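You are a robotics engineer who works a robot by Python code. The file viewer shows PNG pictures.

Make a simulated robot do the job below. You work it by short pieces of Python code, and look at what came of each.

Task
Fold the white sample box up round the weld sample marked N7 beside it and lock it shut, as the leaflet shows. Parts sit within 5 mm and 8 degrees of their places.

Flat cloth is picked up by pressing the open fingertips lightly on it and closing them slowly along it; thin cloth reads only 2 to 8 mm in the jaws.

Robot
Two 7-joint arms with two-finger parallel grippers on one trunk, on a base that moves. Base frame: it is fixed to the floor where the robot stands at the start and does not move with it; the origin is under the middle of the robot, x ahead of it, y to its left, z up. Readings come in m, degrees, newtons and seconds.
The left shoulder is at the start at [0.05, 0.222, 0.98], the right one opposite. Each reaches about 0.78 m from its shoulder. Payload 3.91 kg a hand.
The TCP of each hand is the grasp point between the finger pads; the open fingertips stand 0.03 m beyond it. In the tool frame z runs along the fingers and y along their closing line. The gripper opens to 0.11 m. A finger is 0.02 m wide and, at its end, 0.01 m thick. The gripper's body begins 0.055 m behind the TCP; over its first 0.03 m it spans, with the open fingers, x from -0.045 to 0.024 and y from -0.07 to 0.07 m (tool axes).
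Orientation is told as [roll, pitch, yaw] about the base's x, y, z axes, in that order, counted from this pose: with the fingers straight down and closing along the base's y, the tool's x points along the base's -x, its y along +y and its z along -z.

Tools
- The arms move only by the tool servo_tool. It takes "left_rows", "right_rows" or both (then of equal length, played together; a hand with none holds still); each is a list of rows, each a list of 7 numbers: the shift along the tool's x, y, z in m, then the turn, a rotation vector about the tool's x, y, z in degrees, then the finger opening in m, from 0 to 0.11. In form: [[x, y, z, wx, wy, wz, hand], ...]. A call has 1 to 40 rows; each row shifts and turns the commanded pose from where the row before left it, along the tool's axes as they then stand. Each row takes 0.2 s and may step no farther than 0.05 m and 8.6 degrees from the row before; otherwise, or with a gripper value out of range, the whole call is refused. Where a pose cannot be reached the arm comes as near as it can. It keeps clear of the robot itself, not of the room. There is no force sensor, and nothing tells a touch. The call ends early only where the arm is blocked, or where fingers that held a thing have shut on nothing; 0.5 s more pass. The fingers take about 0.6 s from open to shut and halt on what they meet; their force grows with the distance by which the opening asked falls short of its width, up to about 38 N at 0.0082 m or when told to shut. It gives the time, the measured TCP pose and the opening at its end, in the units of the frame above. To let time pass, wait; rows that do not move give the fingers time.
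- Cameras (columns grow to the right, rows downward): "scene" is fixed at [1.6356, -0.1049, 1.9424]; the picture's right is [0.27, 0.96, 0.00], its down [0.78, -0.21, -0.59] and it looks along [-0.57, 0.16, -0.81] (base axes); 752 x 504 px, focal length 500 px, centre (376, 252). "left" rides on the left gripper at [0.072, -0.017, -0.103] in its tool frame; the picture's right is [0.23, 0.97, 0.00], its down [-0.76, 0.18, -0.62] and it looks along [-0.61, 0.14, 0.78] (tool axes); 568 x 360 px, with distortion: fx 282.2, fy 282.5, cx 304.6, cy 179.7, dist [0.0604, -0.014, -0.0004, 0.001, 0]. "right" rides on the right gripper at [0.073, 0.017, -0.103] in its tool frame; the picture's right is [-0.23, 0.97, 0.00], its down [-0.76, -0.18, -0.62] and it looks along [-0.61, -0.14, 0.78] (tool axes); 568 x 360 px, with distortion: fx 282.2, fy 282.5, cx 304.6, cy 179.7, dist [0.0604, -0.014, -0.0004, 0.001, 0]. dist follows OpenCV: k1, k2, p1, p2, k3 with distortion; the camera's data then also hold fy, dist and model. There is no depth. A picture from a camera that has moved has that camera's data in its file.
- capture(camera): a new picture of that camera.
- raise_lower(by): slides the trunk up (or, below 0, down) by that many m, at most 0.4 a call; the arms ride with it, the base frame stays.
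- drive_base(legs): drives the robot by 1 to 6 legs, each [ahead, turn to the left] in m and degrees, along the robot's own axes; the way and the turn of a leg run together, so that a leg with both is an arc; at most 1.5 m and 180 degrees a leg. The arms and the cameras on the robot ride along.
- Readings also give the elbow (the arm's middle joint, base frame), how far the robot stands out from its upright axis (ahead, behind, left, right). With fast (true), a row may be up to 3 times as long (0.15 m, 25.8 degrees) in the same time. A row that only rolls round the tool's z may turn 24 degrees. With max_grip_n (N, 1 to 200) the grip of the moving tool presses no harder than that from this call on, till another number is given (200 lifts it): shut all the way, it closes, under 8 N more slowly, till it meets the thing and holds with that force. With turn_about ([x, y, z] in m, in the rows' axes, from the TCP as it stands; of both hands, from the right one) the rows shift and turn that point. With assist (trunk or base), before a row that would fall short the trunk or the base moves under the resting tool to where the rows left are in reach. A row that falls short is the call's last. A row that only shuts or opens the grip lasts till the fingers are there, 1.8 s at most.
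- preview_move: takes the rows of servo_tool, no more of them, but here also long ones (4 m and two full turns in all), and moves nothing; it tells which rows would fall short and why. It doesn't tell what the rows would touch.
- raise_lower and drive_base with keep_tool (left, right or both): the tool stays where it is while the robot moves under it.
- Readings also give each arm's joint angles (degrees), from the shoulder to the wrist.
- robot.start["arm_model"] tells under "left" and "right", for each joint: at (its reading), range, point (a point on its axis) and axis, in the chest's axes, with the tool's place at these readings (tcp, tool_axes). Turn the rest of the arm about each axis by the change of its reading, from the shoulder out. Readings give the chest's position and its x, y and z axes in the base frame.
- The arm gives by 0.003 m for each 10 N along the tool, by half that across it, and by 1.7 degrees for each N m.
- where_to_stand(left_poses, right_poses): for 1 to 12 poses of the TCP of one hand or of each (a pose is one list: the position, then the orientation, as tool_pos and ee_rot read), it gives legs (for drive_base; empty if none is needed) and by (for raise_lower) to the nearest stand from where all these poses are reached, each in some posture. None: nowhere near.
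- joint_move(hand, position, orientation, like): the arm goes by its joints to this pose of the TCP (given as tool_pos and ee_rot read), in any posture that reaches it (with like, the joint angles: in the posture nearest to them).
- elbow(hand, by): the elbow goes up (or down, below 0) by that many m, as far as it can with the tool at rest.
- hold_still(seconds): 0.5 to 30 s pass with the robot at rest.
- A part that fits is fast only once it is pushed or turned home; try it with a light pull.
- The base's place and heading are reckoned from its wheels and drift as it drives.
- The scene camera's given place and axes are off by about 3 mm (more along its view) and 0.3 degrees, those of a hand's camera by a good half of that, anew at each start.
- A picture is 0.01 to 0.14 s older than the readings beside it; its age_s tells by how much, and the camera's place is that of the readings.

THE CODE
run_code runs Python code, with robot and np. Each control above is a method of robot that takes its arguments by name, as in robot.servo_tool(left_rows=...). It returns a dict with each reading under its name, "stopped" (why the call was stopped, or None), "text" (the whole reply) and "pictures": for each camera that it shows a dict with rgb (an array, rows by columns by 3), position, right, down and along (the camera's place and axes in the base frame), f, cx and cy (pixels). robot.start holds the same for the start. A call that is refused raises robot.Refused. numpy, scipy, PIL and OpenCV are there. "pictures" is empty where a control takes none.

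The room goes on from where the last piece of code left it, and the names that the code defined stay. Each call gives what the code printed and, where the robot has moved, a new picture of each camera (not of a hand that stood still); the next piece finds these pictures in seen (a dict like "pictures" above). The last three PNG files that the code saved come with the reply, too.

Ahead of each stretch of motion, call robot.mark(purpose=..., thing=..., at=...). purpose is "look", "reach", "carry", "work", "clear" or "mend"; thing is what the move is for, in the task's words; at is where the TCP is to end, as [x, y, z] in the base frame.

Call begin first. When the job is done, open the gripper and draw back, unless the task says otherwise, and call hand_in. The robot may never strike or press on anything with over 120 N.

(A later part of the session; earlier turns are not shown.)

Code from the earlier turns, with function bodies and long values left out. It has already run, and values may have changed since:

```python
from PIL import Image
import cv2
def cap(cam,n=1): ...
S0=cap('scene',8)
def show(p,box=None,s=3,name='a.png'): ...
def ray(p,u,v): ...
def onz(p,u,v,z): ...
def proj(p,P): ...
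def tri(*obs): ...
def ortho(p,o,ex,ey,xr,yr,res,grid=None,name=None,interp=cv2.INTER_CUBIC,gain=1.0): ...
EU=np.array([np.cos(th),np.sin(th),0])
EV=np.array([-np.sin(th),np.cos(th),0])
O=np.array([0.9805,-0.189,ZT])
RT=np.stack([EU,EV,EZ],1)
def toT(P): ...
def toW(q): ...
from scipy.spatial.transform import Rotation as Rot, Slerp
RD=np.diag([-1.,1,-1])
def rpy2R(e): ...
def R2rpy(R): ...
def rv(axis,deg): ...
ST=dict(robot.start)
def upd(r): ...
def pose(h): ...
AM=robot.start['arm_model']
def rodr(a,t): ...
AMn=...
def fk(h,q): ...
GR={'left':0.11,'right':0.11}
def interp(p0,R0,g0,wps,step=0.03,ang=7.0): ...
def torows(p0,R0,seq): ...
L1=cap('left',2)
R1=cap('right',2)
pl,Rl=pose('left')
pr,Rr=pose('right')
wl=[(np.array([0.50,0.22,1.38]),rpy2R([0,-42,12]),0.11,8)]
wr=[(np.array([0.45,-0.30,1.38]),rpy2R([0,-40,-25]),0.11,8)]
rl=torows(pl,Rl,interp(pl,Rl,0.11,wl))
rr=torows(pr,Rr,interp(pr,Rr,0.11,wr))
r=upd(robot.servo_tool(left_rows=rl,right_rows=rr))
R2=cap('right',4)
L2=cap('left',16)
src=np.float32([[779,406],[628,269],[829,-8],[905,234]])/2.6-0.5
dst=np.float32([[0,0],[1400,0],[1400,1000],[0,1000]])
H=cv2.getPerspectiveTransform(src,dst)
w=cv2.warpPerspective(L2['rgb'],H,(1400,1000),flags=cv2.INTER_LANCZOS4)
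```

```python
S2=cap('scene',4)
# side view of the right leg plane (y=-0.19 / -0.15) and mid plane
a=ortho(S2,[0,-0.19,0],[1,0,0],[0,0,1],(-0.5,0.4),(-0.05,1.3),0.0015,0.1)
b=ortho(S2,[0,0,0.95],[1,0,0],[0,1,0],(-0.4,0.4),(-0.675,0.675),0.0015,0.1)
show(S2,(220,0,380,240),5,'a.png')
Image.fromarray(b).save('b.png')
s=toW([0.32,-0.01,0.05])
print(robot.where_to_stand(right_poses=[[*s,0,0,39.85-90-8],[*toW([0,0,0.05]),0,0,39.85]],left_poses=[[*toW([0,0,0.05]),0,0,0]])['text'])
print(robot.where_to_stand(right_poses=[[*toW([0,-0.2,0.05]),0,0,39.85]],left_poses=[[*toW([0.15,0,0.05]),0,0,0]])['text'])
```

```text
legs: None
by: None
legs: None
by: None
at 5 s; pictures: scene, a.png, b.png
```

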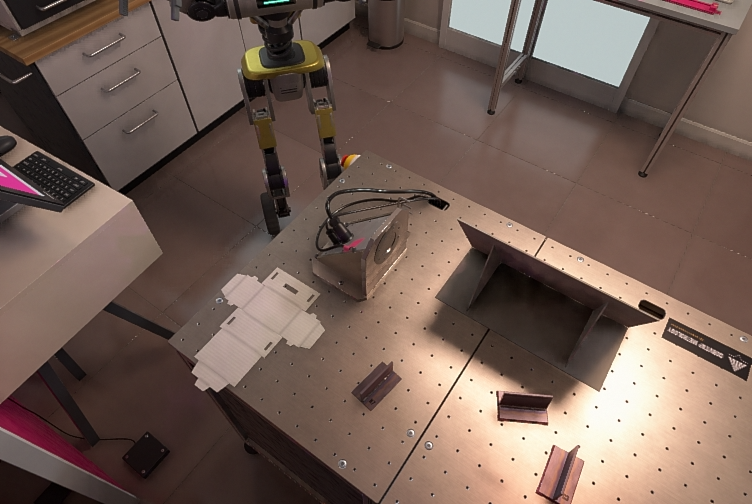

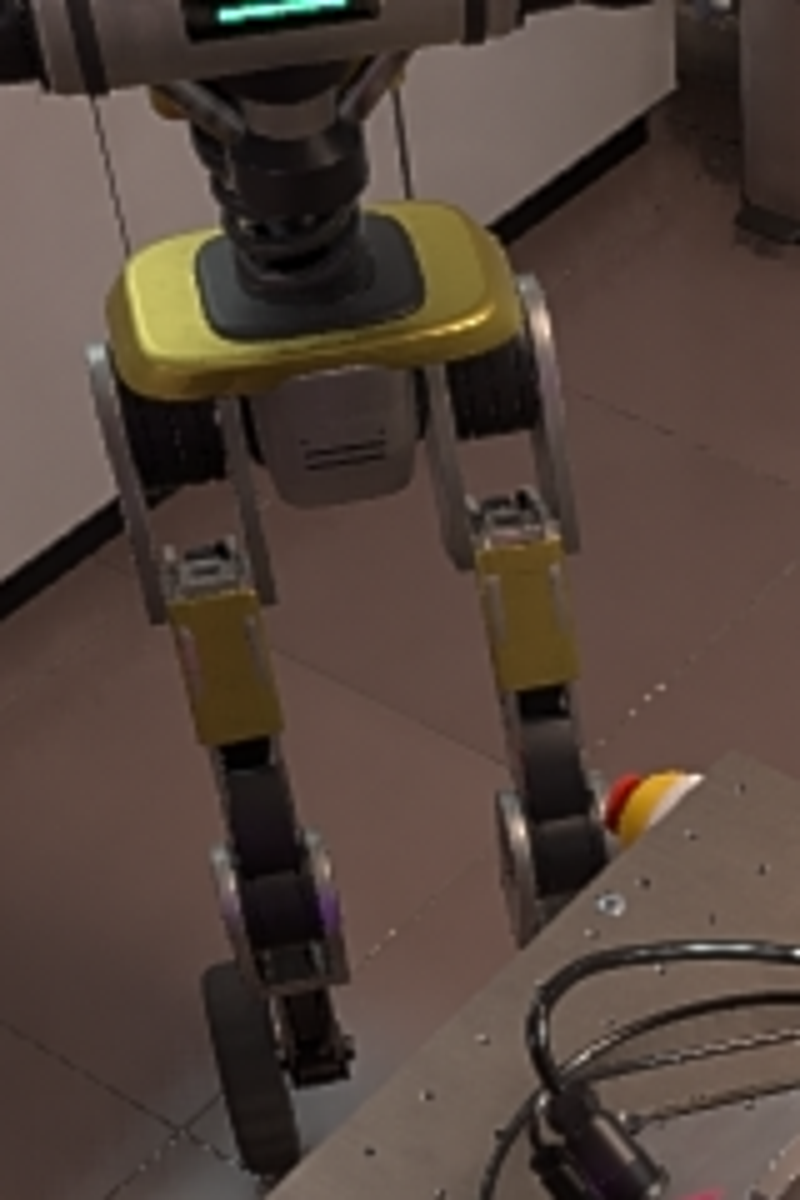

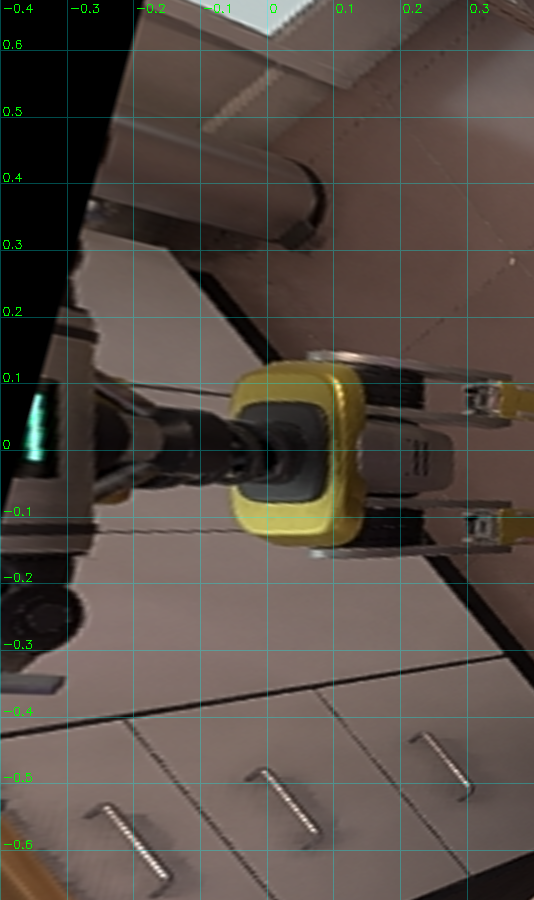

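```python
def endpose(legs,x=None):
    x,y,h=ST['robot x, y, heading'] if x is None else x
    for a,t in legs:
        hr=np.radians(h); tr=np.radians(t)
        if abs(tr)<1e-6: x+=a*np.cos(hr); y+=a*np.sin(hr)
        else:
            x+=a/tr*(np.sin(hr+tr)-np.sin(hr)); y+=-a/tr*(np.cos(hr+tr)-np.cos(hr))
        h+=t
    return x,y,h
def wts(**k):
    r=robot.where_to_stand(**k)
    if r['legs'] is None: print('none'); return
    x,y,h=endpose(r['legs']); print(r['legs'],r['by'],'->',toT([x,y,0])[:2],h-39.85)
for yaw in (0,40,-50):
    wts(right_poses=[[*toW([0,0,0.05]),0,0,yaw]])
    wts(left_poses=[[*toW([0,0,0.05]),0,0,yaw]])
    wts(right_poses=[[*toW([0.32,0,0.05]),0,0,yaw]])
    wts(left_poses=[[*toW([0.32,0,0.05]),0,0,yaw]])
    wts(right_poses=[[*toW([0,-0.1,0.05]),0,0,yaw]],left_poses=[[*toW([0,0.1,0.05]),0,0,yaw]])
def symtri(p,a,b):
    o1,d1=ray(p,*a); o2,d2=ray(p,*b); o2=o2*[1,-1,1]; d2=d2*[1,-1,1]
    t=np.linalg.lstsq(np.stack([d1,-d2],1),o2-o1,rcond=None)[0]; return o1+t[0]*d1,o2+t[1]*d2
f=lambda u,v:(220+u/5-.5,v/5-.5)
for a,b in [((168,597),(557,540)),((198,745),(578,680)),((222,848),(597,778)),((95,345),(527,278)),((280,497),(408,485))]:
    print(symtri(S2,f(*a),f(*b)))
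print(onz(S2,*f(275,1172),0.04),onz(S2,*f(222,965),0.2))
```

```text
[[0.0, -26.6], [0.3354, 0.0], [0.0, 86.6]] 0.0 -> [-0.4968  0.4635] 19.949999999999996
[[0.0, -31.0], [0.4373, 0.0], [0.0, 1.0]] 0.0 -> [-0.4878  0.3578] -70.05
none
none
[[0.0, -33.7], [0.5408, 0.0], [0.0, 48.7]] 0.0 -> [-0.4784  0.2522] -25.050000000000004
[[0.0, -26.6], [0.3354, 0.0], [0.0, 86.6]] 0.0 -> [-0.4968  0.4635] 19.949999999999996
[[0.0, -31.0], [0.4373, 0.0], [0.0, 1.0]] 0.0 -> [-0.4878  0.3578] -70.05
none
none
[[0.0, -33.7], [0.5408, 0.0], [0.0, 48.7]] 0.0 -> [-0.4784  0.2522] -25.050000000000004
[[0.0, -26.6], [0.3354, 0.0], [0.0, 86.6]] 0.0 -> [-0.4968  0.4635] 19.949999999999996
[[0.0, -31.0], [0.4373, 0.0], [0.0, 1.0]] 0.0 -> [-0.4878  0.3578] -70.05
none
none
[[0.0, -33.7], [0.5408, 0.0], [0.0, 48.7]] 0.0 -> [-0.4784  0.2522] -25.050000000000004
(array([ 0.061 , -0.1479,  0.7343]), array([ 0.0652, -0.1477,  0.7288]))
(array([ 0.0798, -0.1521,  0.6061]), array([ 0.0816, -0.152 ,  0.604 ]))
(array([ 0.1378, -0.1515,  0.5493]), array([ 0.1379, -0.1515,  0.5491]))
(array([-0.032 , -0.1581,  0.8886]), array([-0.032 , -0.1581,  0.8887]))
(array([-0.0304, -0.0495,  0.7384]), array([-0.0264, -0.0492,  0.733 ]))
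[ 0.0487 -0.1798  0.04  ] [-0.0808 -0.1846  0.2   ]
at 5 s; pictures: scene
```

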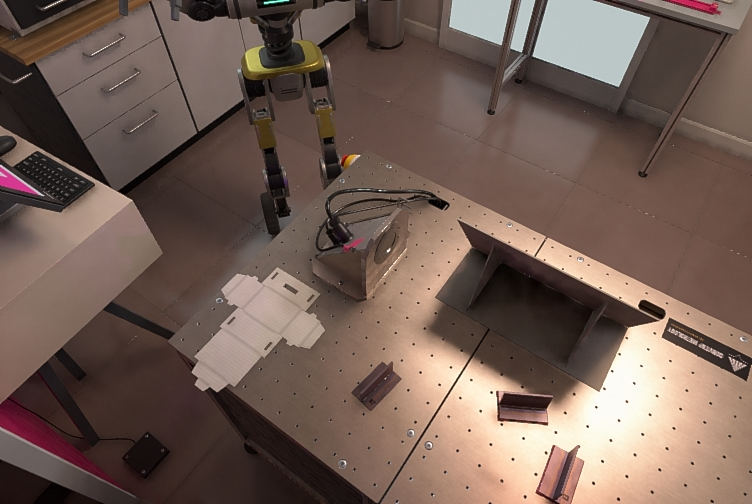

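```python
for u in (0.1,0.15,0.2,0.23,0.26,0.29,0.32):
    print(u,end=' R '); wts(right_poses=[[*toW([u,0,0.05]),0,0,40]])
    print(u,end=' L '); wts(left_poses=[[*toW([u,0,0.05]),0,0,0]])
for u,v in ((0.32,0.1),(0.32,0.2),(0.5,0.5),(0.8,0.5),(1.0,0.5),(1.0,0.0),(0.5,-0.15),(0,-0.2),(0,-0.3),(-0.2,-0.4),(-0.2,-0.6)):
    print(u,v,end=' R '); wts(right_poses=[[*toW([u,v,0.05]),0,0,40]])
    print(u,v,end=' L '); wts(left_poses=[[*toW([u,v,0.05]),0,0,0]])
for pit in (-15,-30,-45):
    print(pit,end=' R '); wts(right_poses=[[*toW([0.32,0,0.05]),0,pit,40]])
```

```text
0.1 R [[0.0, -33.7], [0.5408, 0.0], [0.0, 93.7]] 0.0 -> [-0.4784  0.2522] 19.949999999999996
0.1 L [[0.0, -31.0], [0.4373, 0.0], [0.0, -29.0]] 0.0 -> [-0.4878  0.3578] -100.05000000000001
0.15 R [[0.0, -33.7], [0.5408, 0.0], [0.0, 123.7]] 0.0 -> [-0.4784  0.2522] 49.949999999999996
0.15 L [[0.0, -33.7], [0.5408, 0.0], [0.0, -26.3]] 0.0 -> [-0.4784  0.2522] -100.05000000000001
0.2 R [[0.0, -33.7], [0.5408, 0.0], [0.0, 123.7]] 0.0 -> [-0.4784  0.2522] 49.949999999999996
0.2 L [[0.0, -33.7], [0.5408, 0.0], [0.0, -26.3]] 0.0 -> [-0.4784  0.2522] -100.05000000000001
0.23 R [[0.0, -33.7], [0.5408, 0.0], [0.0, 123.7]] 0.0 -> [-0.4784  0.2522] 49.949999999999996
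0.23 L [[0.0, -33.7], [0.5408, 0.0], [0.0, -26.3]] 0.0 -> [-0.4784  0.2522] -100.05000000000001
0.26 R none
0.26 L [[0.0, -33.7], [0.5408, 0.0], [0.0, -26.3]] 0.0 -> [-0.4784  0.2522] -100.05000000000001
0.29 R none
0.29 L none
0.32 R none
0.32 L none
0.32 0.1 R none
0.32 0.1 L none
0.32 0.2 R [[0.0, 47.7], [1.115, 0.0], [0.0, -32.7]] 0.0 -> [0.4753 0.9199] -25.050000000000004
0.32 0.2 L none
0.5 0.5 R [[0.0, 52.1], [0.8551, 0.0], [0.0, -52.1]] 0.0 -> [0.2065 0.9499] -40.050000000000004
0.5 0.5 L [[0.0, 54.5], [0.6452, 0.0], [0.0, -114.5]] 0.0 -> [-0.005   0.9324] -100.05000000000001
0.8 0.5 R [[0.0, 47.7], [1.115, 0.0], [0.0, -32.7]] 0.0 -> [0.4753 0.9199] -25.050000000000004
0.8 0.5 L [[0.0, 47.7], [1.115, 0.0], [0.0, -77.7]] 0.0 -> [0.4753 0.9199] -70.05000000000001
1.0 0.5 R [[0.0, 47.5], [1.2209, 0.0], [0.0, -17.5]] 0.0 -> [0.5808 0.9297] -10.050000000000004
1.0 0.5 L [[0.0, 47.7], [1.115, 0.0], [0.0, -107.7]] 0.0 -> [0.4753 0.9199] -100.05000000000001
1.0 0.0 R none
1.0 0.0 L none
0.5 -0.15 R none
0.5 -0.15 L none
0 -0.2 R [[0.0, -33.7], [0.5408, 0.0], [0.0, 93.7]] 0.0 -> [-0.4784  0.2522] 19.949999999999996
0 -0.2 L [[0.0, -33.7], [0.5408, 0.0], [0.0, -26.3]] 0.0 -> [-0.4784  0.2522] -100.05000000000001
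0 -0.3 R [[0.0, -33.7], [0.5408, 0.0], [0.0, 93.7]] 0.0 -> [-0.4784  0.2522] 19.949999999999996
0 -0.3 L [[0.0, -33.7], [0.5408, 0.0], [0.0, -56.3]] 0.0 -> [-0.4784  0.2522] -130.05
-0.2 -0.4 R [[0.0, -33.7], [0.5408, 0.0], [0.0, 63.7]] 0.0 -> [-0.4784  0.2522] -10.050000000000004
-0.2 -0.4 L [[0.0, -33.7], [0.5408, 0.0], [0.0, -56.3]] 0.0 -> [-0.4784  0.2522] -130.05
-0.2 -0.6 R none
-0.2 -0.6 L none
-15 R none
-30 R [[0.0, -33.7], [0.5408, 0.0], [0.0, 123.7]] -0.1 -> [-0.4784  0.2522] 49.949999999999996
-45 R [[0.0, -33.7], [0.5408, 0.0], [0.0, 123.7]] -0.1 -> [-0.4784  0.2522] 49.949999999999996
at 5 s; pictures: scene
```

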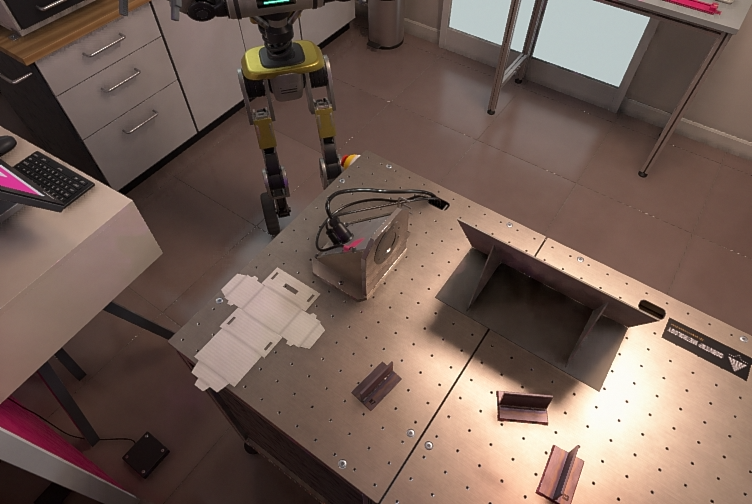

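```python
X,e=tri((R2,425/2.6-.5,38/2.6-.5),(S0,322/5-.5,1028/5-.5)); print('monitor corner',toT(X),e)
def onplane(p,u,v,P0,n):
    o,d=ray(p,u,v); return o+d*((np.asarray(P0)-o)@n)/(d@n)
print('upper monitor corner',toT(onplane(R2,762/2.6,560/2.6,X,EV)), toT(onplane(R2,762/2.6,560/2.6,toW([0,-0.45,0]),EV)))
print('monitor top',toT(onplane(R2,330/2.6,585/2.6,X,EV)), 'bottom', toT(onz(R2,20/2.6,0,X[2])))
_=ortho(S0,toW([0.32,-0.01,0.004]),EU,EV,(-0.08,0.08),(-0.08,0.08),0.00015,0.01,'a.png',gain=1.6)
_=ortho(L2,O,EU,EV,(-0.3,2.2),(-0.8,0.9),0.002,0.1,'b.png')
show(L1,None,2.6,'c.png')
```

```text
monitor corner [-0.5891 -0.1073  0.1008] [0.000866570571754668, 0.0008665705717549364]
upper monitor corner [-0.4009 -0.1073  0.4865] [-0.3194 -0.45    0.4529]
monitor top [-0.6518 -0.1073  0.4709] bottom [-0.8046 -0.1092  0.1008]
at 5 s; pictures: a.png, b.png, c.png
```

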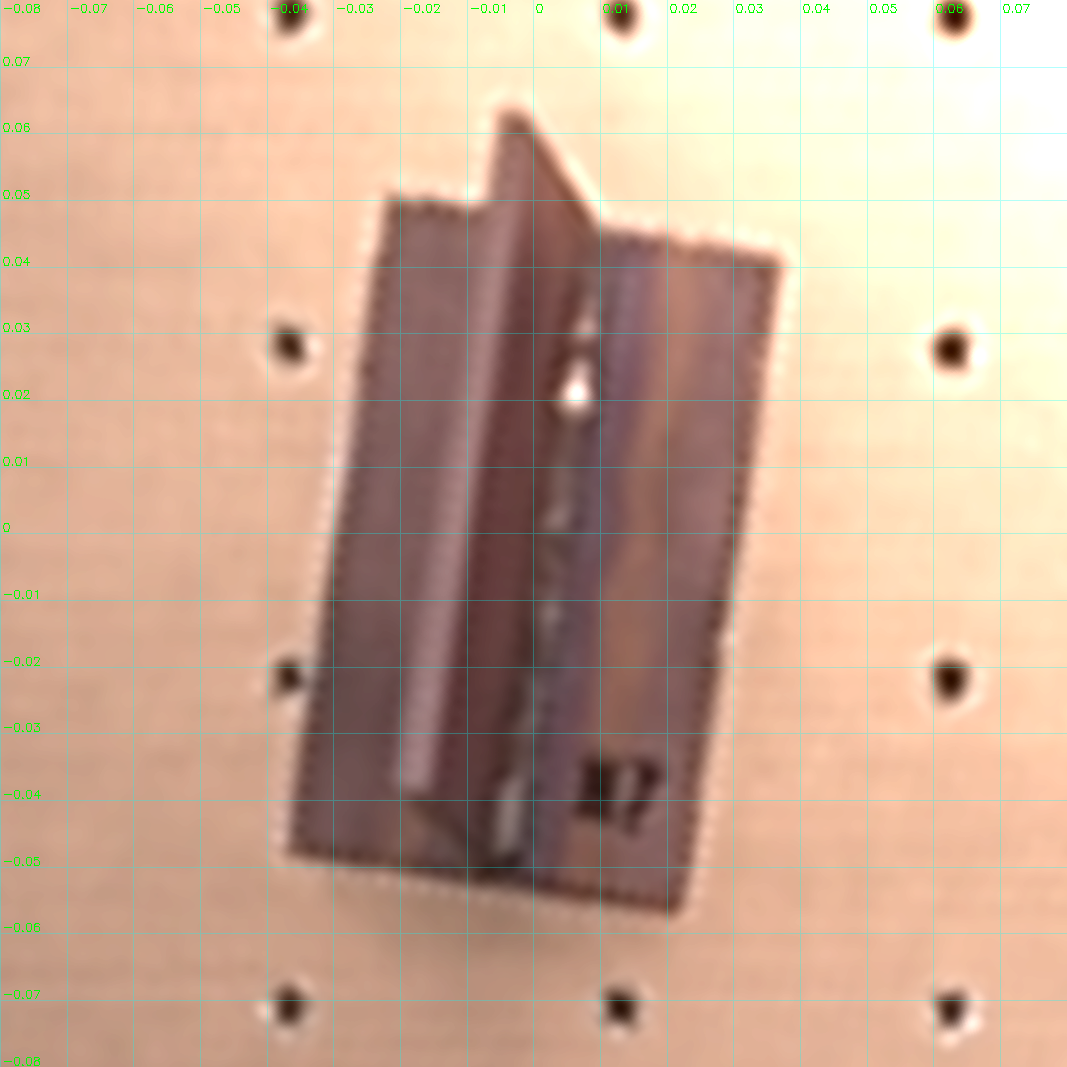

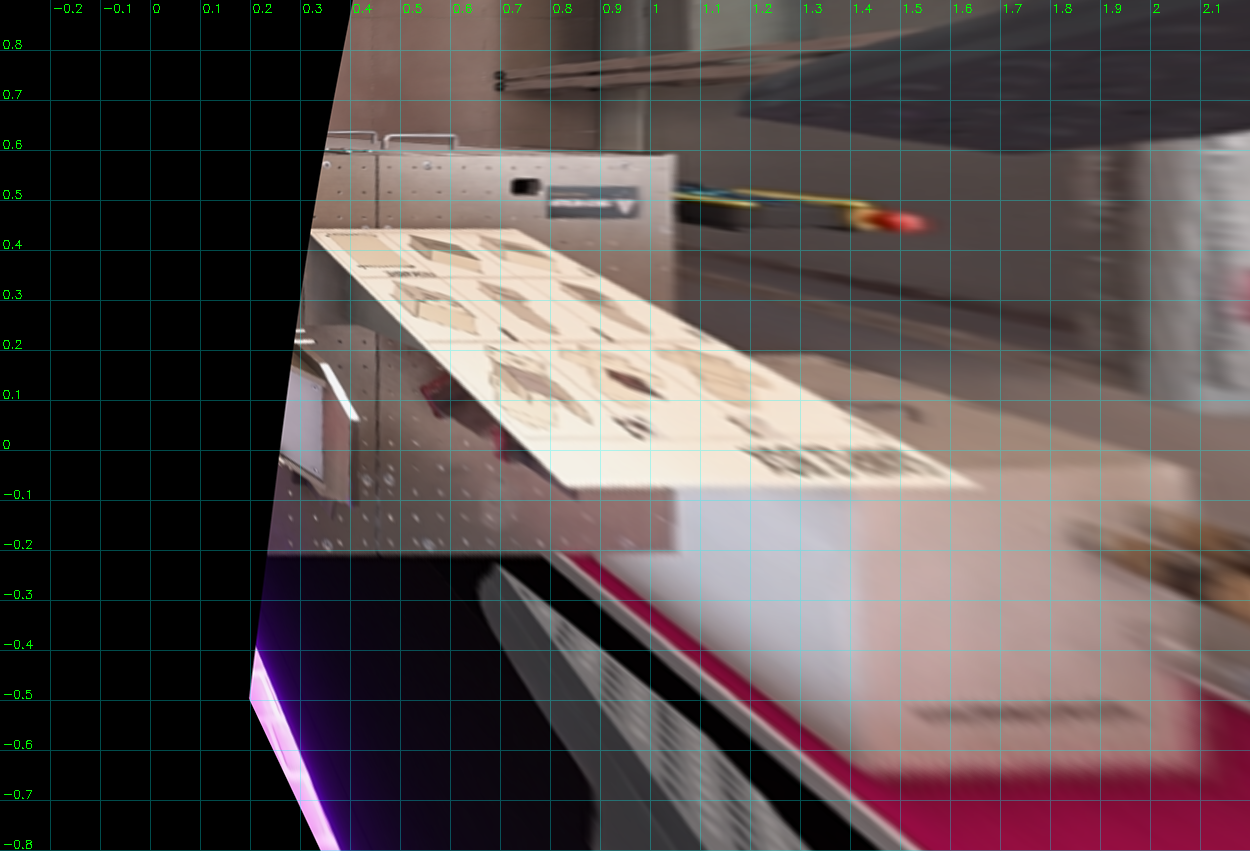

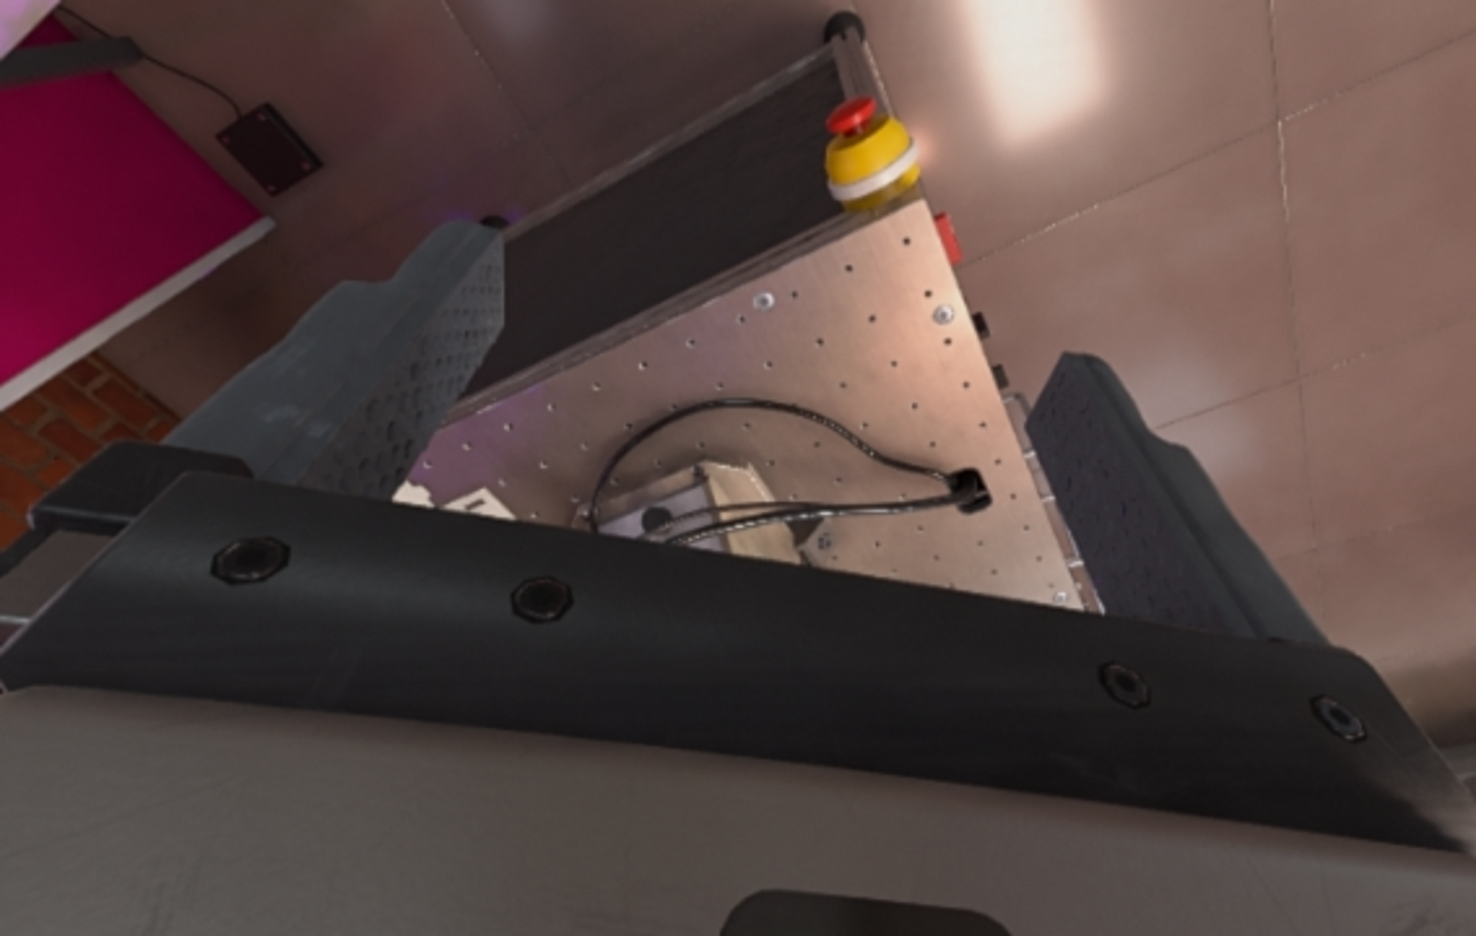

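```python
def status(r=None):
    if r is not None and r.get('stopped'): print('STOPPED:',r['stopped'])
    for h in ('left','right'):
        p,R=pose(h); print(h,'T',toT(p),'rpyT',np.round(R2rpy(RT.T@R),1),'w',ST[h+'_gripper_width'],'q',ST[h+'_joint angles'],'elb',toT(ST[h+'_elbow']))
    x,y,hd=ST['robot x, y, heading']; print('t',ST['time_s'],'base',toT([x,y,0])[:2],round(hd-39.85,1),'chest z',ST['chest position'][2],'out',ST['stands out'])
def goW(left=None,right=None,step=0.03,ang=7.0,preview=False,**kw):
    rows={}
    for h,w in (('left',left),('right',right)):
        if w:
            p,R=pose(h); rows[h]=torows(p,R,interp(p,R,GR[h],w,step,ang))
    n=max(len(v) for v in rows.values())
    for h in rows:
        while len(rows[h])<n: rows[h].append([0,0,0,0,0,0,rows[h][-1][6]])
    args={h+'_rows':v for h,v in rows.items()}
    if preview:
        print(n,robot.preview_move(**args)['text']); return
    r=upd(robot.servo_tool(**args,**kw))
    for h in rows: GR[h]=rows[h][-1][6]
    status(r); return r
robot.mark(purpose='reach',thing='weld sample N7',at=[0.46,-0.08,1.36])
r=goW(left=[([0.42,0.19,1.33],rpy2R([0,-15,0]),0.11,7)],right=[([0.47,-0.08,1.37],rpy2R([0,-33,-5]),0.11,7)])
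print(ST['right_elbow'],ST['left_elbow'])
```

```text
left T [-0.1881  0.6506  0.451 ] rpyT [ -0.2 -15.2 -39.6] w 0.1099 q [144.6, 36.4, -102.8, 83.7, -59.6, 104.3, -132.1] elb [-0.2337  0.9412  0.5   ]
right T [-0.3229  0.4117  0.4899] rpyT [  0.2 -33.3 -45.2] w 0.11 q [148.0, 16.7, -106.3, 73.5, -66.6, 91.0, -122.5] elb [-0.6581  0.4179  0.5448]
t 7.0 base [-0.6298  0.7714] -40.1 chest z 1.1805 out [0.498, 0.293, 0.452, 0.36]
[0.2075, -0.2899, 1.4248] [0.198, 0.3838, 1.38]
at 7 s; pictures: scene, right, left
```

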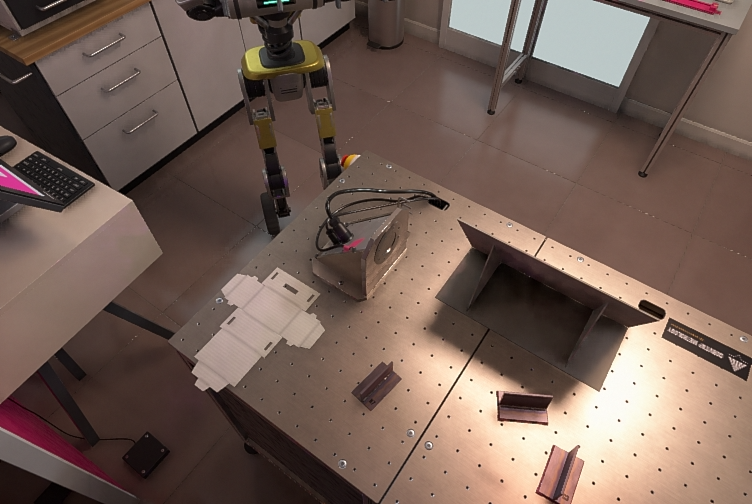

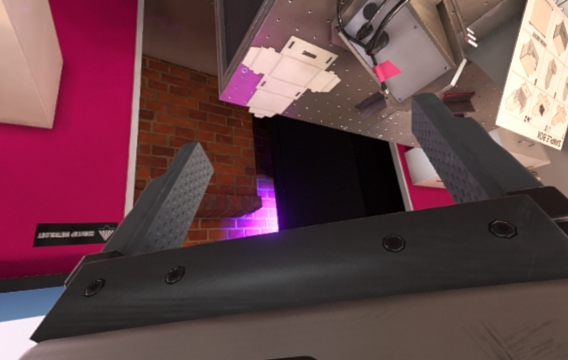

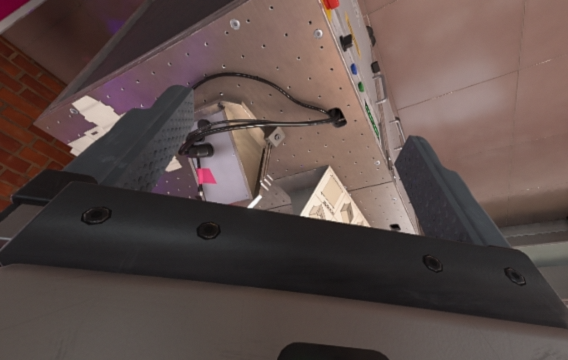

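```python
def baseT():
    x,y,hd=ST['robot x, y, heading']; return (*toT([x,y,0])[:2],hd-39.85)
def clear(legs,start=None,extra=None):
    s=baseT() if start is None else start
    pts={'relb':(0.2075,-0.29,0.07),'rhand':(0.47,-0.08,0.08),'rsh':(0.05,-0.222,0.08),'wFL':(0.11,0.21,0),'wFR':(0.11,-0.21,0),'wBR':(-0.11,-0.21,0),'wBL':(-0.11,0.21,0),'kL':(0.15,0.17,0),'kR':(0.15,-0.17,0),'hipBR':(-0.1,-0.17,0),'hipBL':(-0.1,0.17,0),'rearR':(-0.27,-0.12,0),'rearL':(-0.27,0.12,0)}
    res={}
    for a,t in legs:
        for f_ in np.linspace(0,1,21):
            u,v,h=endpose([[a*f_,t*f_]],s); c,sn=np.cos(np.radians(h)),np.sin(np.radians(h))
            for k,(x,y,r) in pts.items():
                U,V=u+c*x-sn*y,v+sn*x+c*y
                if k[0]=='r' and k[:4]!='rear': d={'mon':np.hypot(max(U+0.58,0),max(V+0.105,0))-r}
                else: d={'table':np.hypot(max(-0.143-U,0),max(V-0.6,0)),'estop':np.hypot(U+0.18,V-0.56)-0.04,'desk':np.hypot(max(U+0.57,0),max(V-0.045,0))}
                for o,x_ in d.items(): res[k,o]=min(res.get((k,o),9),x_)
        s=endpose([[a,t]],s)
    print(np.round(s,3),{k:round(float(v),3) for k,v in res.items() if v<0.1})
clear([[0.12,-44],[0.23,0],[0.24,52]])
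clear([[0.12,-44],[0.23,0],[0.24,52],[0.08,32]])
```

```text
[ -0.428   0.243 -32.05 ] {('relb', 'mon'): -0.02, ('rhand', 'mon'): -0.02, ('rsh', 'mon'): 0.073, ('wFL', 'table'): 0.081, ('wFR', 'desk'): 0.021, ('wBR', 'desk'): 0.078, ('kL', 'table'): 0.068, ('kR', 'desk'): 0.048}
[-0.352  0.221 -0.05 ] {('relb', 'mon'): -0.02, ('rhand', 'mon'): -0.02, ('rsh', 'mon'): 0.073, ('wFL', 'table'): 0.081, ('wFR', 'table'): 0.1, ('wFR', 'desk'): 0.021, ('wBR', 'desk'): 0.017, ('kL', 'table'): 0.057, ('kR', 'table'): 0.06, ('kR', 'desk'): 0.048, ('hipBR', 'desk'): 0.057, ('rearR', 'desk'): 0.056}
at 7 s; pictures: none, as the robot has not moved
```

```python
clear([[0.1,-35],[0.31,0],[0.07,27],[0.06,0]])
clear([[0.1,-35],[0.31,0],[0.07,27],[0.06,0],[0.08,48]])
clear([[0.1,-36],[0.32,0],[0.07,27],[0.07,0],[0.07,49]])
clear([[0.1,-36],[0.31,0],[0.15,40]])
clear([[0.1,-36],[0.31,0],[0.15,40],[0.07,36]])
```

```text
[ -0.424   0.283 -48.05 ] {('relb', 'mon'): 0.016, ('rhand', 'mon'): 0.048, ('wFL', 'table'): 0.051, ('wFR', 'desk'): 0.058, ('kL', 'table'): 0.054, ('kR', 'desk'): 0.087}
[-0.353  0.252 -0.05 ] {('relb', 'mon'): 0.016, ('rhand', 'mon'): 0.048, ('wFL', 'table'): 0.051, ('wFL', 'estop'): 0.077, ('wFR', 'desk'): 0.058, ('wBR', 'desk'): 0.048, ('kL', 'table'): 0.042, ('kR', 'table'): 0.06, ('kR', 'desk'): 0.087, ('hipBR', 'desk'): 0.088, ('rearR', 'desk'): 0.087}
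[-0.361  0.235 -0.05 ] {('relb', 'mon'): -0.0, ('rhand', 'mon'): 0.033, ('rsh', 'mon'): 0.087, ('wFL', 'table'): 0.049, ('wFL', 'estop'): 0.095, ('wFR', 'desk'): 0.044, ('wBR', 'desk'): 0.031, ('kL', 'table'): 0.044, ('kR', 'table'): 0.068, ('kR', 'desk'): 0.074, ('hipBR', 'desk'): 0.072, ('rearR', 'desk'): 0.07}
[ -0.421   0.265 -36.05 ] {('relb', 'mon'): -0.002, ('rhand', 'mon'): 0.033, ('rsh', 'mon'): 0.095, ('wFL', 'table'): 0.065, ('wFR', 'desk'): 0.042, ('kL', 'table'): 0.057, ('kR', 'desk'): 0.068}
[-0.355  0.244 -0.05 ] {('relb', 'mon'): -0.002, ('rhand', 'mon'): 0.033, ('rsh', 'mon'): 0.095, ('wFL', 'table'): 0.065, ('wFL', 'estop'): 0.085, ('wFR', 'desk'): 0.042, ('wBR', 'desk'): 0.038, ('kL', 'table'): 0.051, ('kR', 'table'): 0.063, ('kR', 'desk'): 0.068, ('hipBR', 'desk'): 0.079, ('rearR', 'desk'): 0.079}
at 7 s; pictures: none, as the robot has not moved
```

```python
robot.mark(purpose='reach',thing='weld sample N7',at=[float(x) for x in toW([0.1,0.15,0.49])])
r=upd(robot.drive_base(legs=[[0.1,-35],[0.31,0],[0.07,27],[0.05,0]])); status(r); print(r['text'])
S3=cap('scene',2); show(S3,(120,0,420,330),4,'a.png')
```

```text
STOPPED: stopped in leg 4: the robot was blocked (the scanner: something stands in the base's way); the commanded pose is now the measured one
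left T [-0.02    0.1247  0.4489] rpyT [ -0.2 -14.9 -47.5] w 0.1099 q [144.4, 36.2, -102.7, 83.5, -59.6, 104.5, -132.0] elb [-0.0241  0.4142  0.501 ]
right T [-0.1855 -0.0928  0.4889] rpyT [  0.  -33.3 -52.9] w 0.11 q [147.8, 16.7, -106.2, 73.4, -66.7, 91.1, -122.6] elb [-0.5156 -0.041   0.5427]
t 15.0 base [-0.4415  0.3069] -47.8 chest z 1.1809 out [0.499, 0.293, 0.451, 0.359]
time_s: 15.0
left_tool_pos: [0.8852, -0.1061, 1.3289]
left_ee_rot: [-0.2, -14.9, -7.6]
left_gripper_width: 0.1099
left_joint angles: [144.4, 36.2, -102.7, 83.5, -59.6, 104.5, -132.0]
left_elbow: [0.6966, 0.1135, 1.381]
right_tool_pos: [0.8975, -0.3791, 1.3689]
right_ee_rot: [0.0, -33.3, -13.0]
right_gripper_width: 0.11
right_joint angles: [147.8, 16.7, -106.2, 73.4, -66.7, 91.1, -122.6]
right_elbow: [0.6109, -0.5509, 1.4227]
trunk travel left (down, up): [-0.422, 0.06]
robot x, y, heading: [0.4449, -0.2363, -7.9]
stands out: [0.499, 0.293, 0.451, 0.359]
chest position: [0.4445, -0.2365, 1.1809]
chest axes: [[0.9906, -0.1371, 0.0], [0.1371, 0.9906, 0.0], [0.0, 0.0, 1.0]]
stopped in leg 4: the robot was blocked (the scanner: something stands in the base's way); the commanded pose is now the measured one
at 15 s; pictures: scene, right, left, a.png
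```

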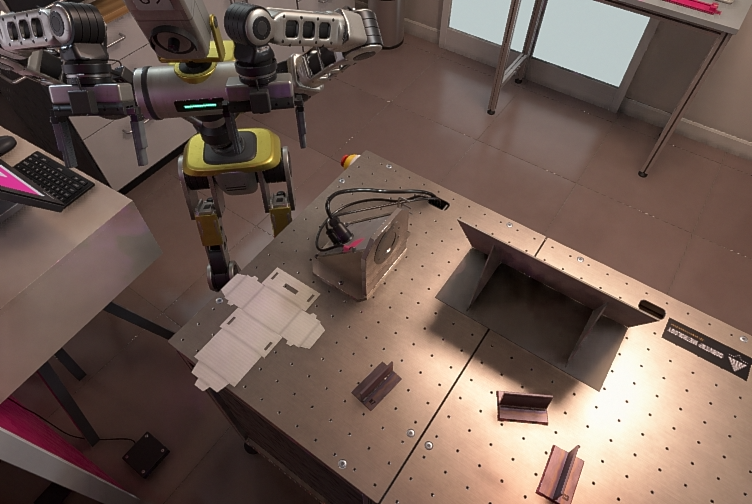

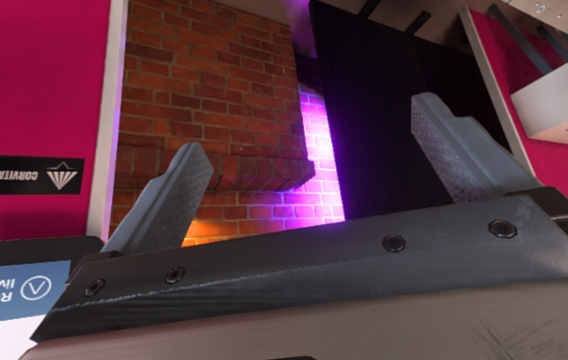

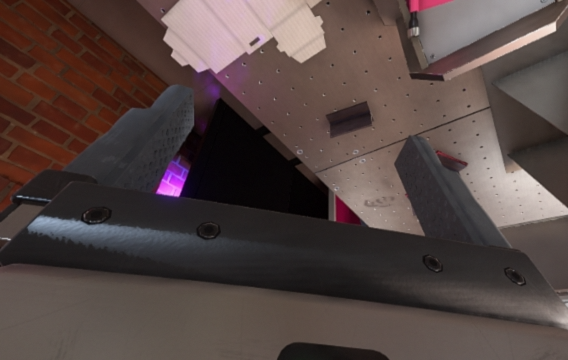

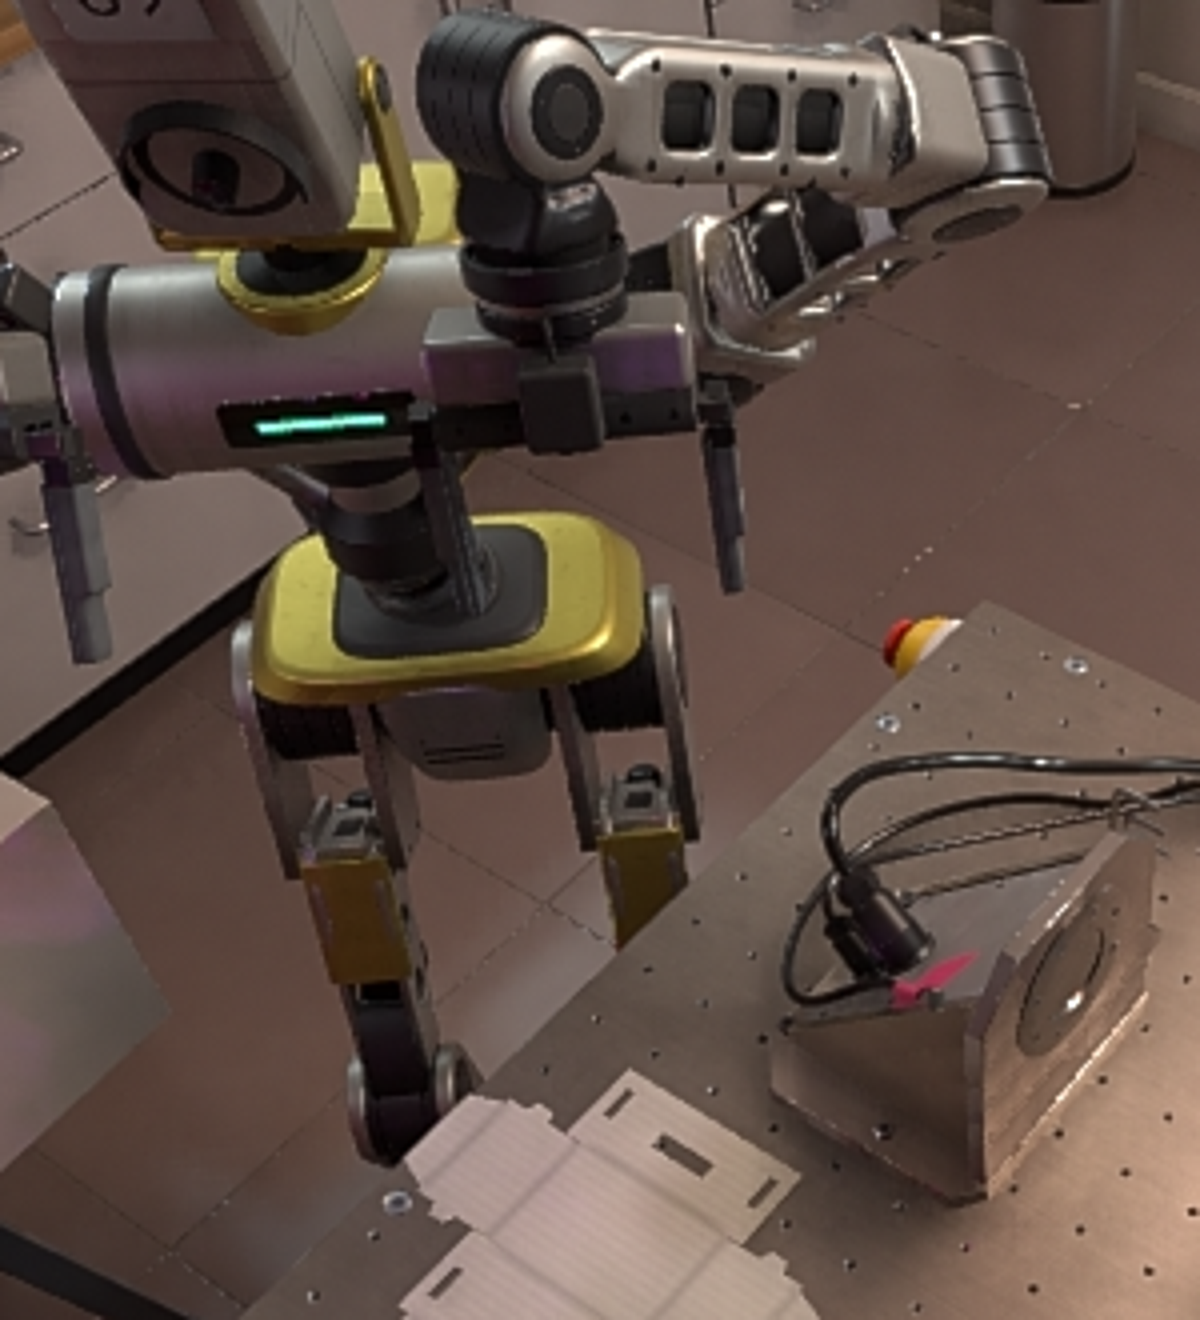

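```python
def inrobot(p,base):
    x,y,h=base; R=rv([0,0,1],-h); q=dict(p)
    q['position']=R@(np.array(p['position'])-[x,y,0])
    for k in ('right','down','along'): q[k]=R@np.array(p[k])
    return q
A=inrobot(S2,[0.0027,-0.0003,-0.2]); B=inrobot(S3,ST['robot x, y, heading'])
g=lambda u,v:(120+u/4-.5,v/4-.5)
for a,b in [((168,597),(303,868)),((198,745),(332,985)),((222,848),(355,1060)),((95,345),(241,622)),((527,278),(662,590)),((557,540),(672,828)),((310,833),(446,1046))]:
    print(tri((A,*f(*a)),(B,*g(*b))))
L3=cap('left',4)
a=ortho(L3,O,EU,EV,(-0.15,0.5),(-0.28,0.2),0.0005,0.05,'a.png')
b=ortho(S0,O,EU,EV,(-0.15,0.5),(-0.28,0.2),0.0005,0.05,'b.png')
for u in (0.26,0.29,0.32):
    print(u,end=' R '); wts(right_poses=[[*toW([u,-0.013,0.05]),0,0,40]])
    print(u,end=' L '); wts(left_poses=[[*toW([u,-0.013,0.05]),0,0,0]])
```

```text
(array([ 0.0572, -0.1451,  0.729 ]), [0.0040068846207223525, 0.004006884620722566])
(array([ 0.0885, -0.1501,  0.6137]), [0.001733527476603583, 0.0017335274766036005])
(array([ 0.1016, -0.1529,  0.5195]), [0.0016858458906891874, 0.0016858458906893884])
(array([-0.0769, -0.1605,  0.8637]), [0.0021271408032995163, 0.002127140803299566])
(array([-0.0742,  0.1646,  0.8638]), [0.0004018023797241197, 0.00040180237972400787])
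(array([0.0494, 0.1496, 0.7198]), [0.0007015859900400176, 0.0007015859900399282])
(array([ 0.0798, -0.0813,  0.4974]), [0.0012860784125442025, 0.0012860784125441047])
0.26 R [[0.0, -4.1], [1.0527, 0.0], [0.0, -85.9]] 0.0 -> [ 0.2088 -0.521 ] -137.75
0.26 L [[0.0, -13.0], [1.0006, 0.0], [0.0, 13.0]] 0.0 -> [ 0.0474 -0.5661] -47.75
0.29 R [[0.0, -4.1], [1.0527, 0.0], [0.0, -85.9]] 0.0 -> [ 0.2088 -0.521 ] -137.75
0.29 L [[0.0, -13.0], [1.0006, 0.0], [0.0, 13.0]] 0.0 -> [ 0.0474 -0.5661] -47.75
0.32 R [[1.125, 0.0], [0.0, -90.0]] 0.0 -> [ 0.3149 -0.5259] -137.75
0.32 L [[0.0, -13.0], [1.0006, 0.0], [0.0, 13.0]] 0.0 -> [ 0.0474 -0.5661] -47.75
at 15 s; pictures: scene, a.png, b.png
```

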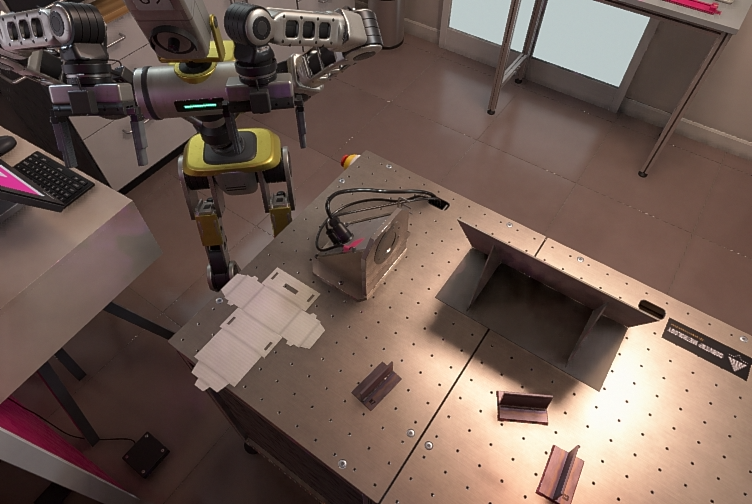

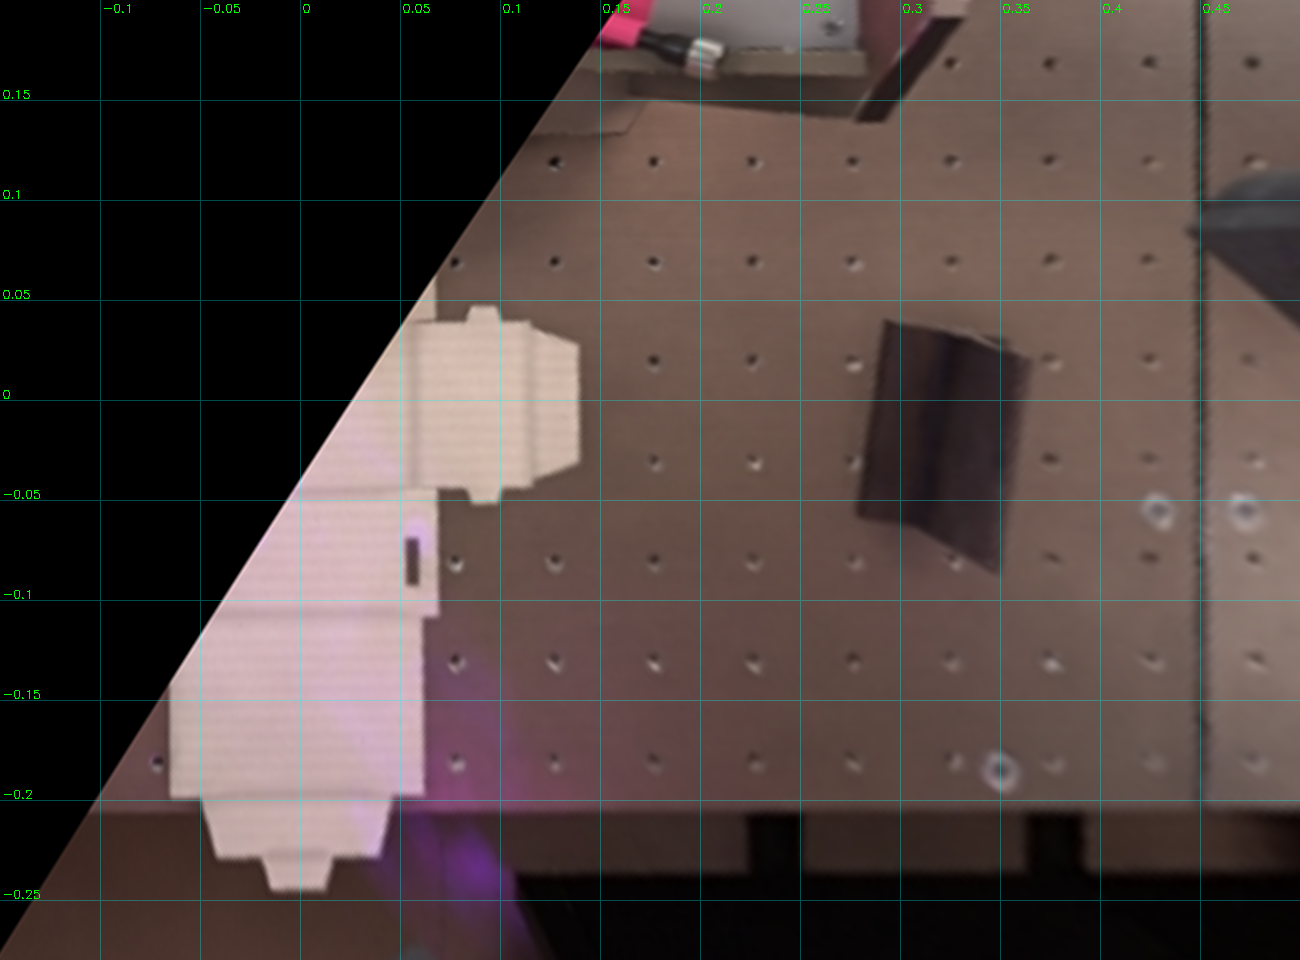

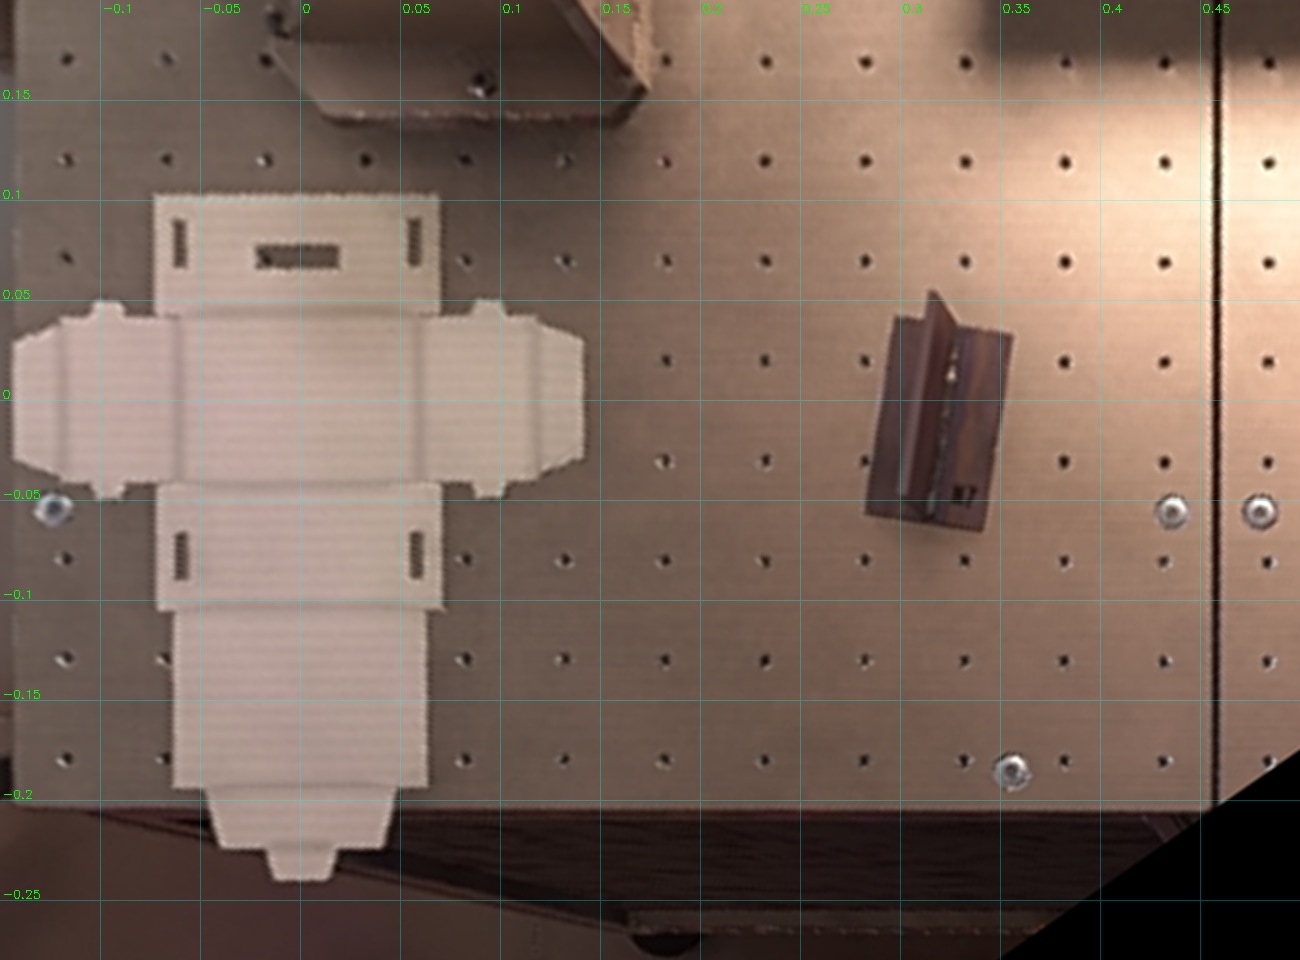

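```python
R3=cap('right',2)
X,e=tri((R2,764/2.6-.5,559/2.6-.5),(R3,101,237)); print('upper screen',toT(X),e)
for uv in [(425,38),(472,370),(500,568)]:
    print(toT(onplane(R2,uv[0]/2.6,uv[1]/2.6,toW([-0.589,0,0]),EU)))
print('scene edge', toT(onplane(S0,0,806/5,toW([-0.589,0,0]),EU)), toT(onplane(S0,0,955/5,toW([-0.589,0,0]),EU)))
print('desk corner', tri((R1,560/2.6,283/2.6),(S0,325/2,506/2)))
print(toT(tri((R1,560/2.6,283/2.6),(S0,325/2,506/2))[0]))
show(S0,(0,110,180,300),6,'a.png')
```

```text
upper screen [-0.3103 -0.4822  0.4463] [0.0008133758683484907, 0.0008133758683486813]
[-0.589  -0.1151  0.0938]
[-0.589  -0.2446  0.2899]
[-0.589  -0.3663  0.4391]
scene edge [-0.589  -0.1588  0.2935] [-0.589  -0.1981  0.2327]
desk corner (array([ 0.5167, -0.5252,  0.6237]), [0.0031433620576073787, 0.0031433620576077617])
[-0.5715  0.0391 -0.2563]
at 15 s; pictures: a.png
```

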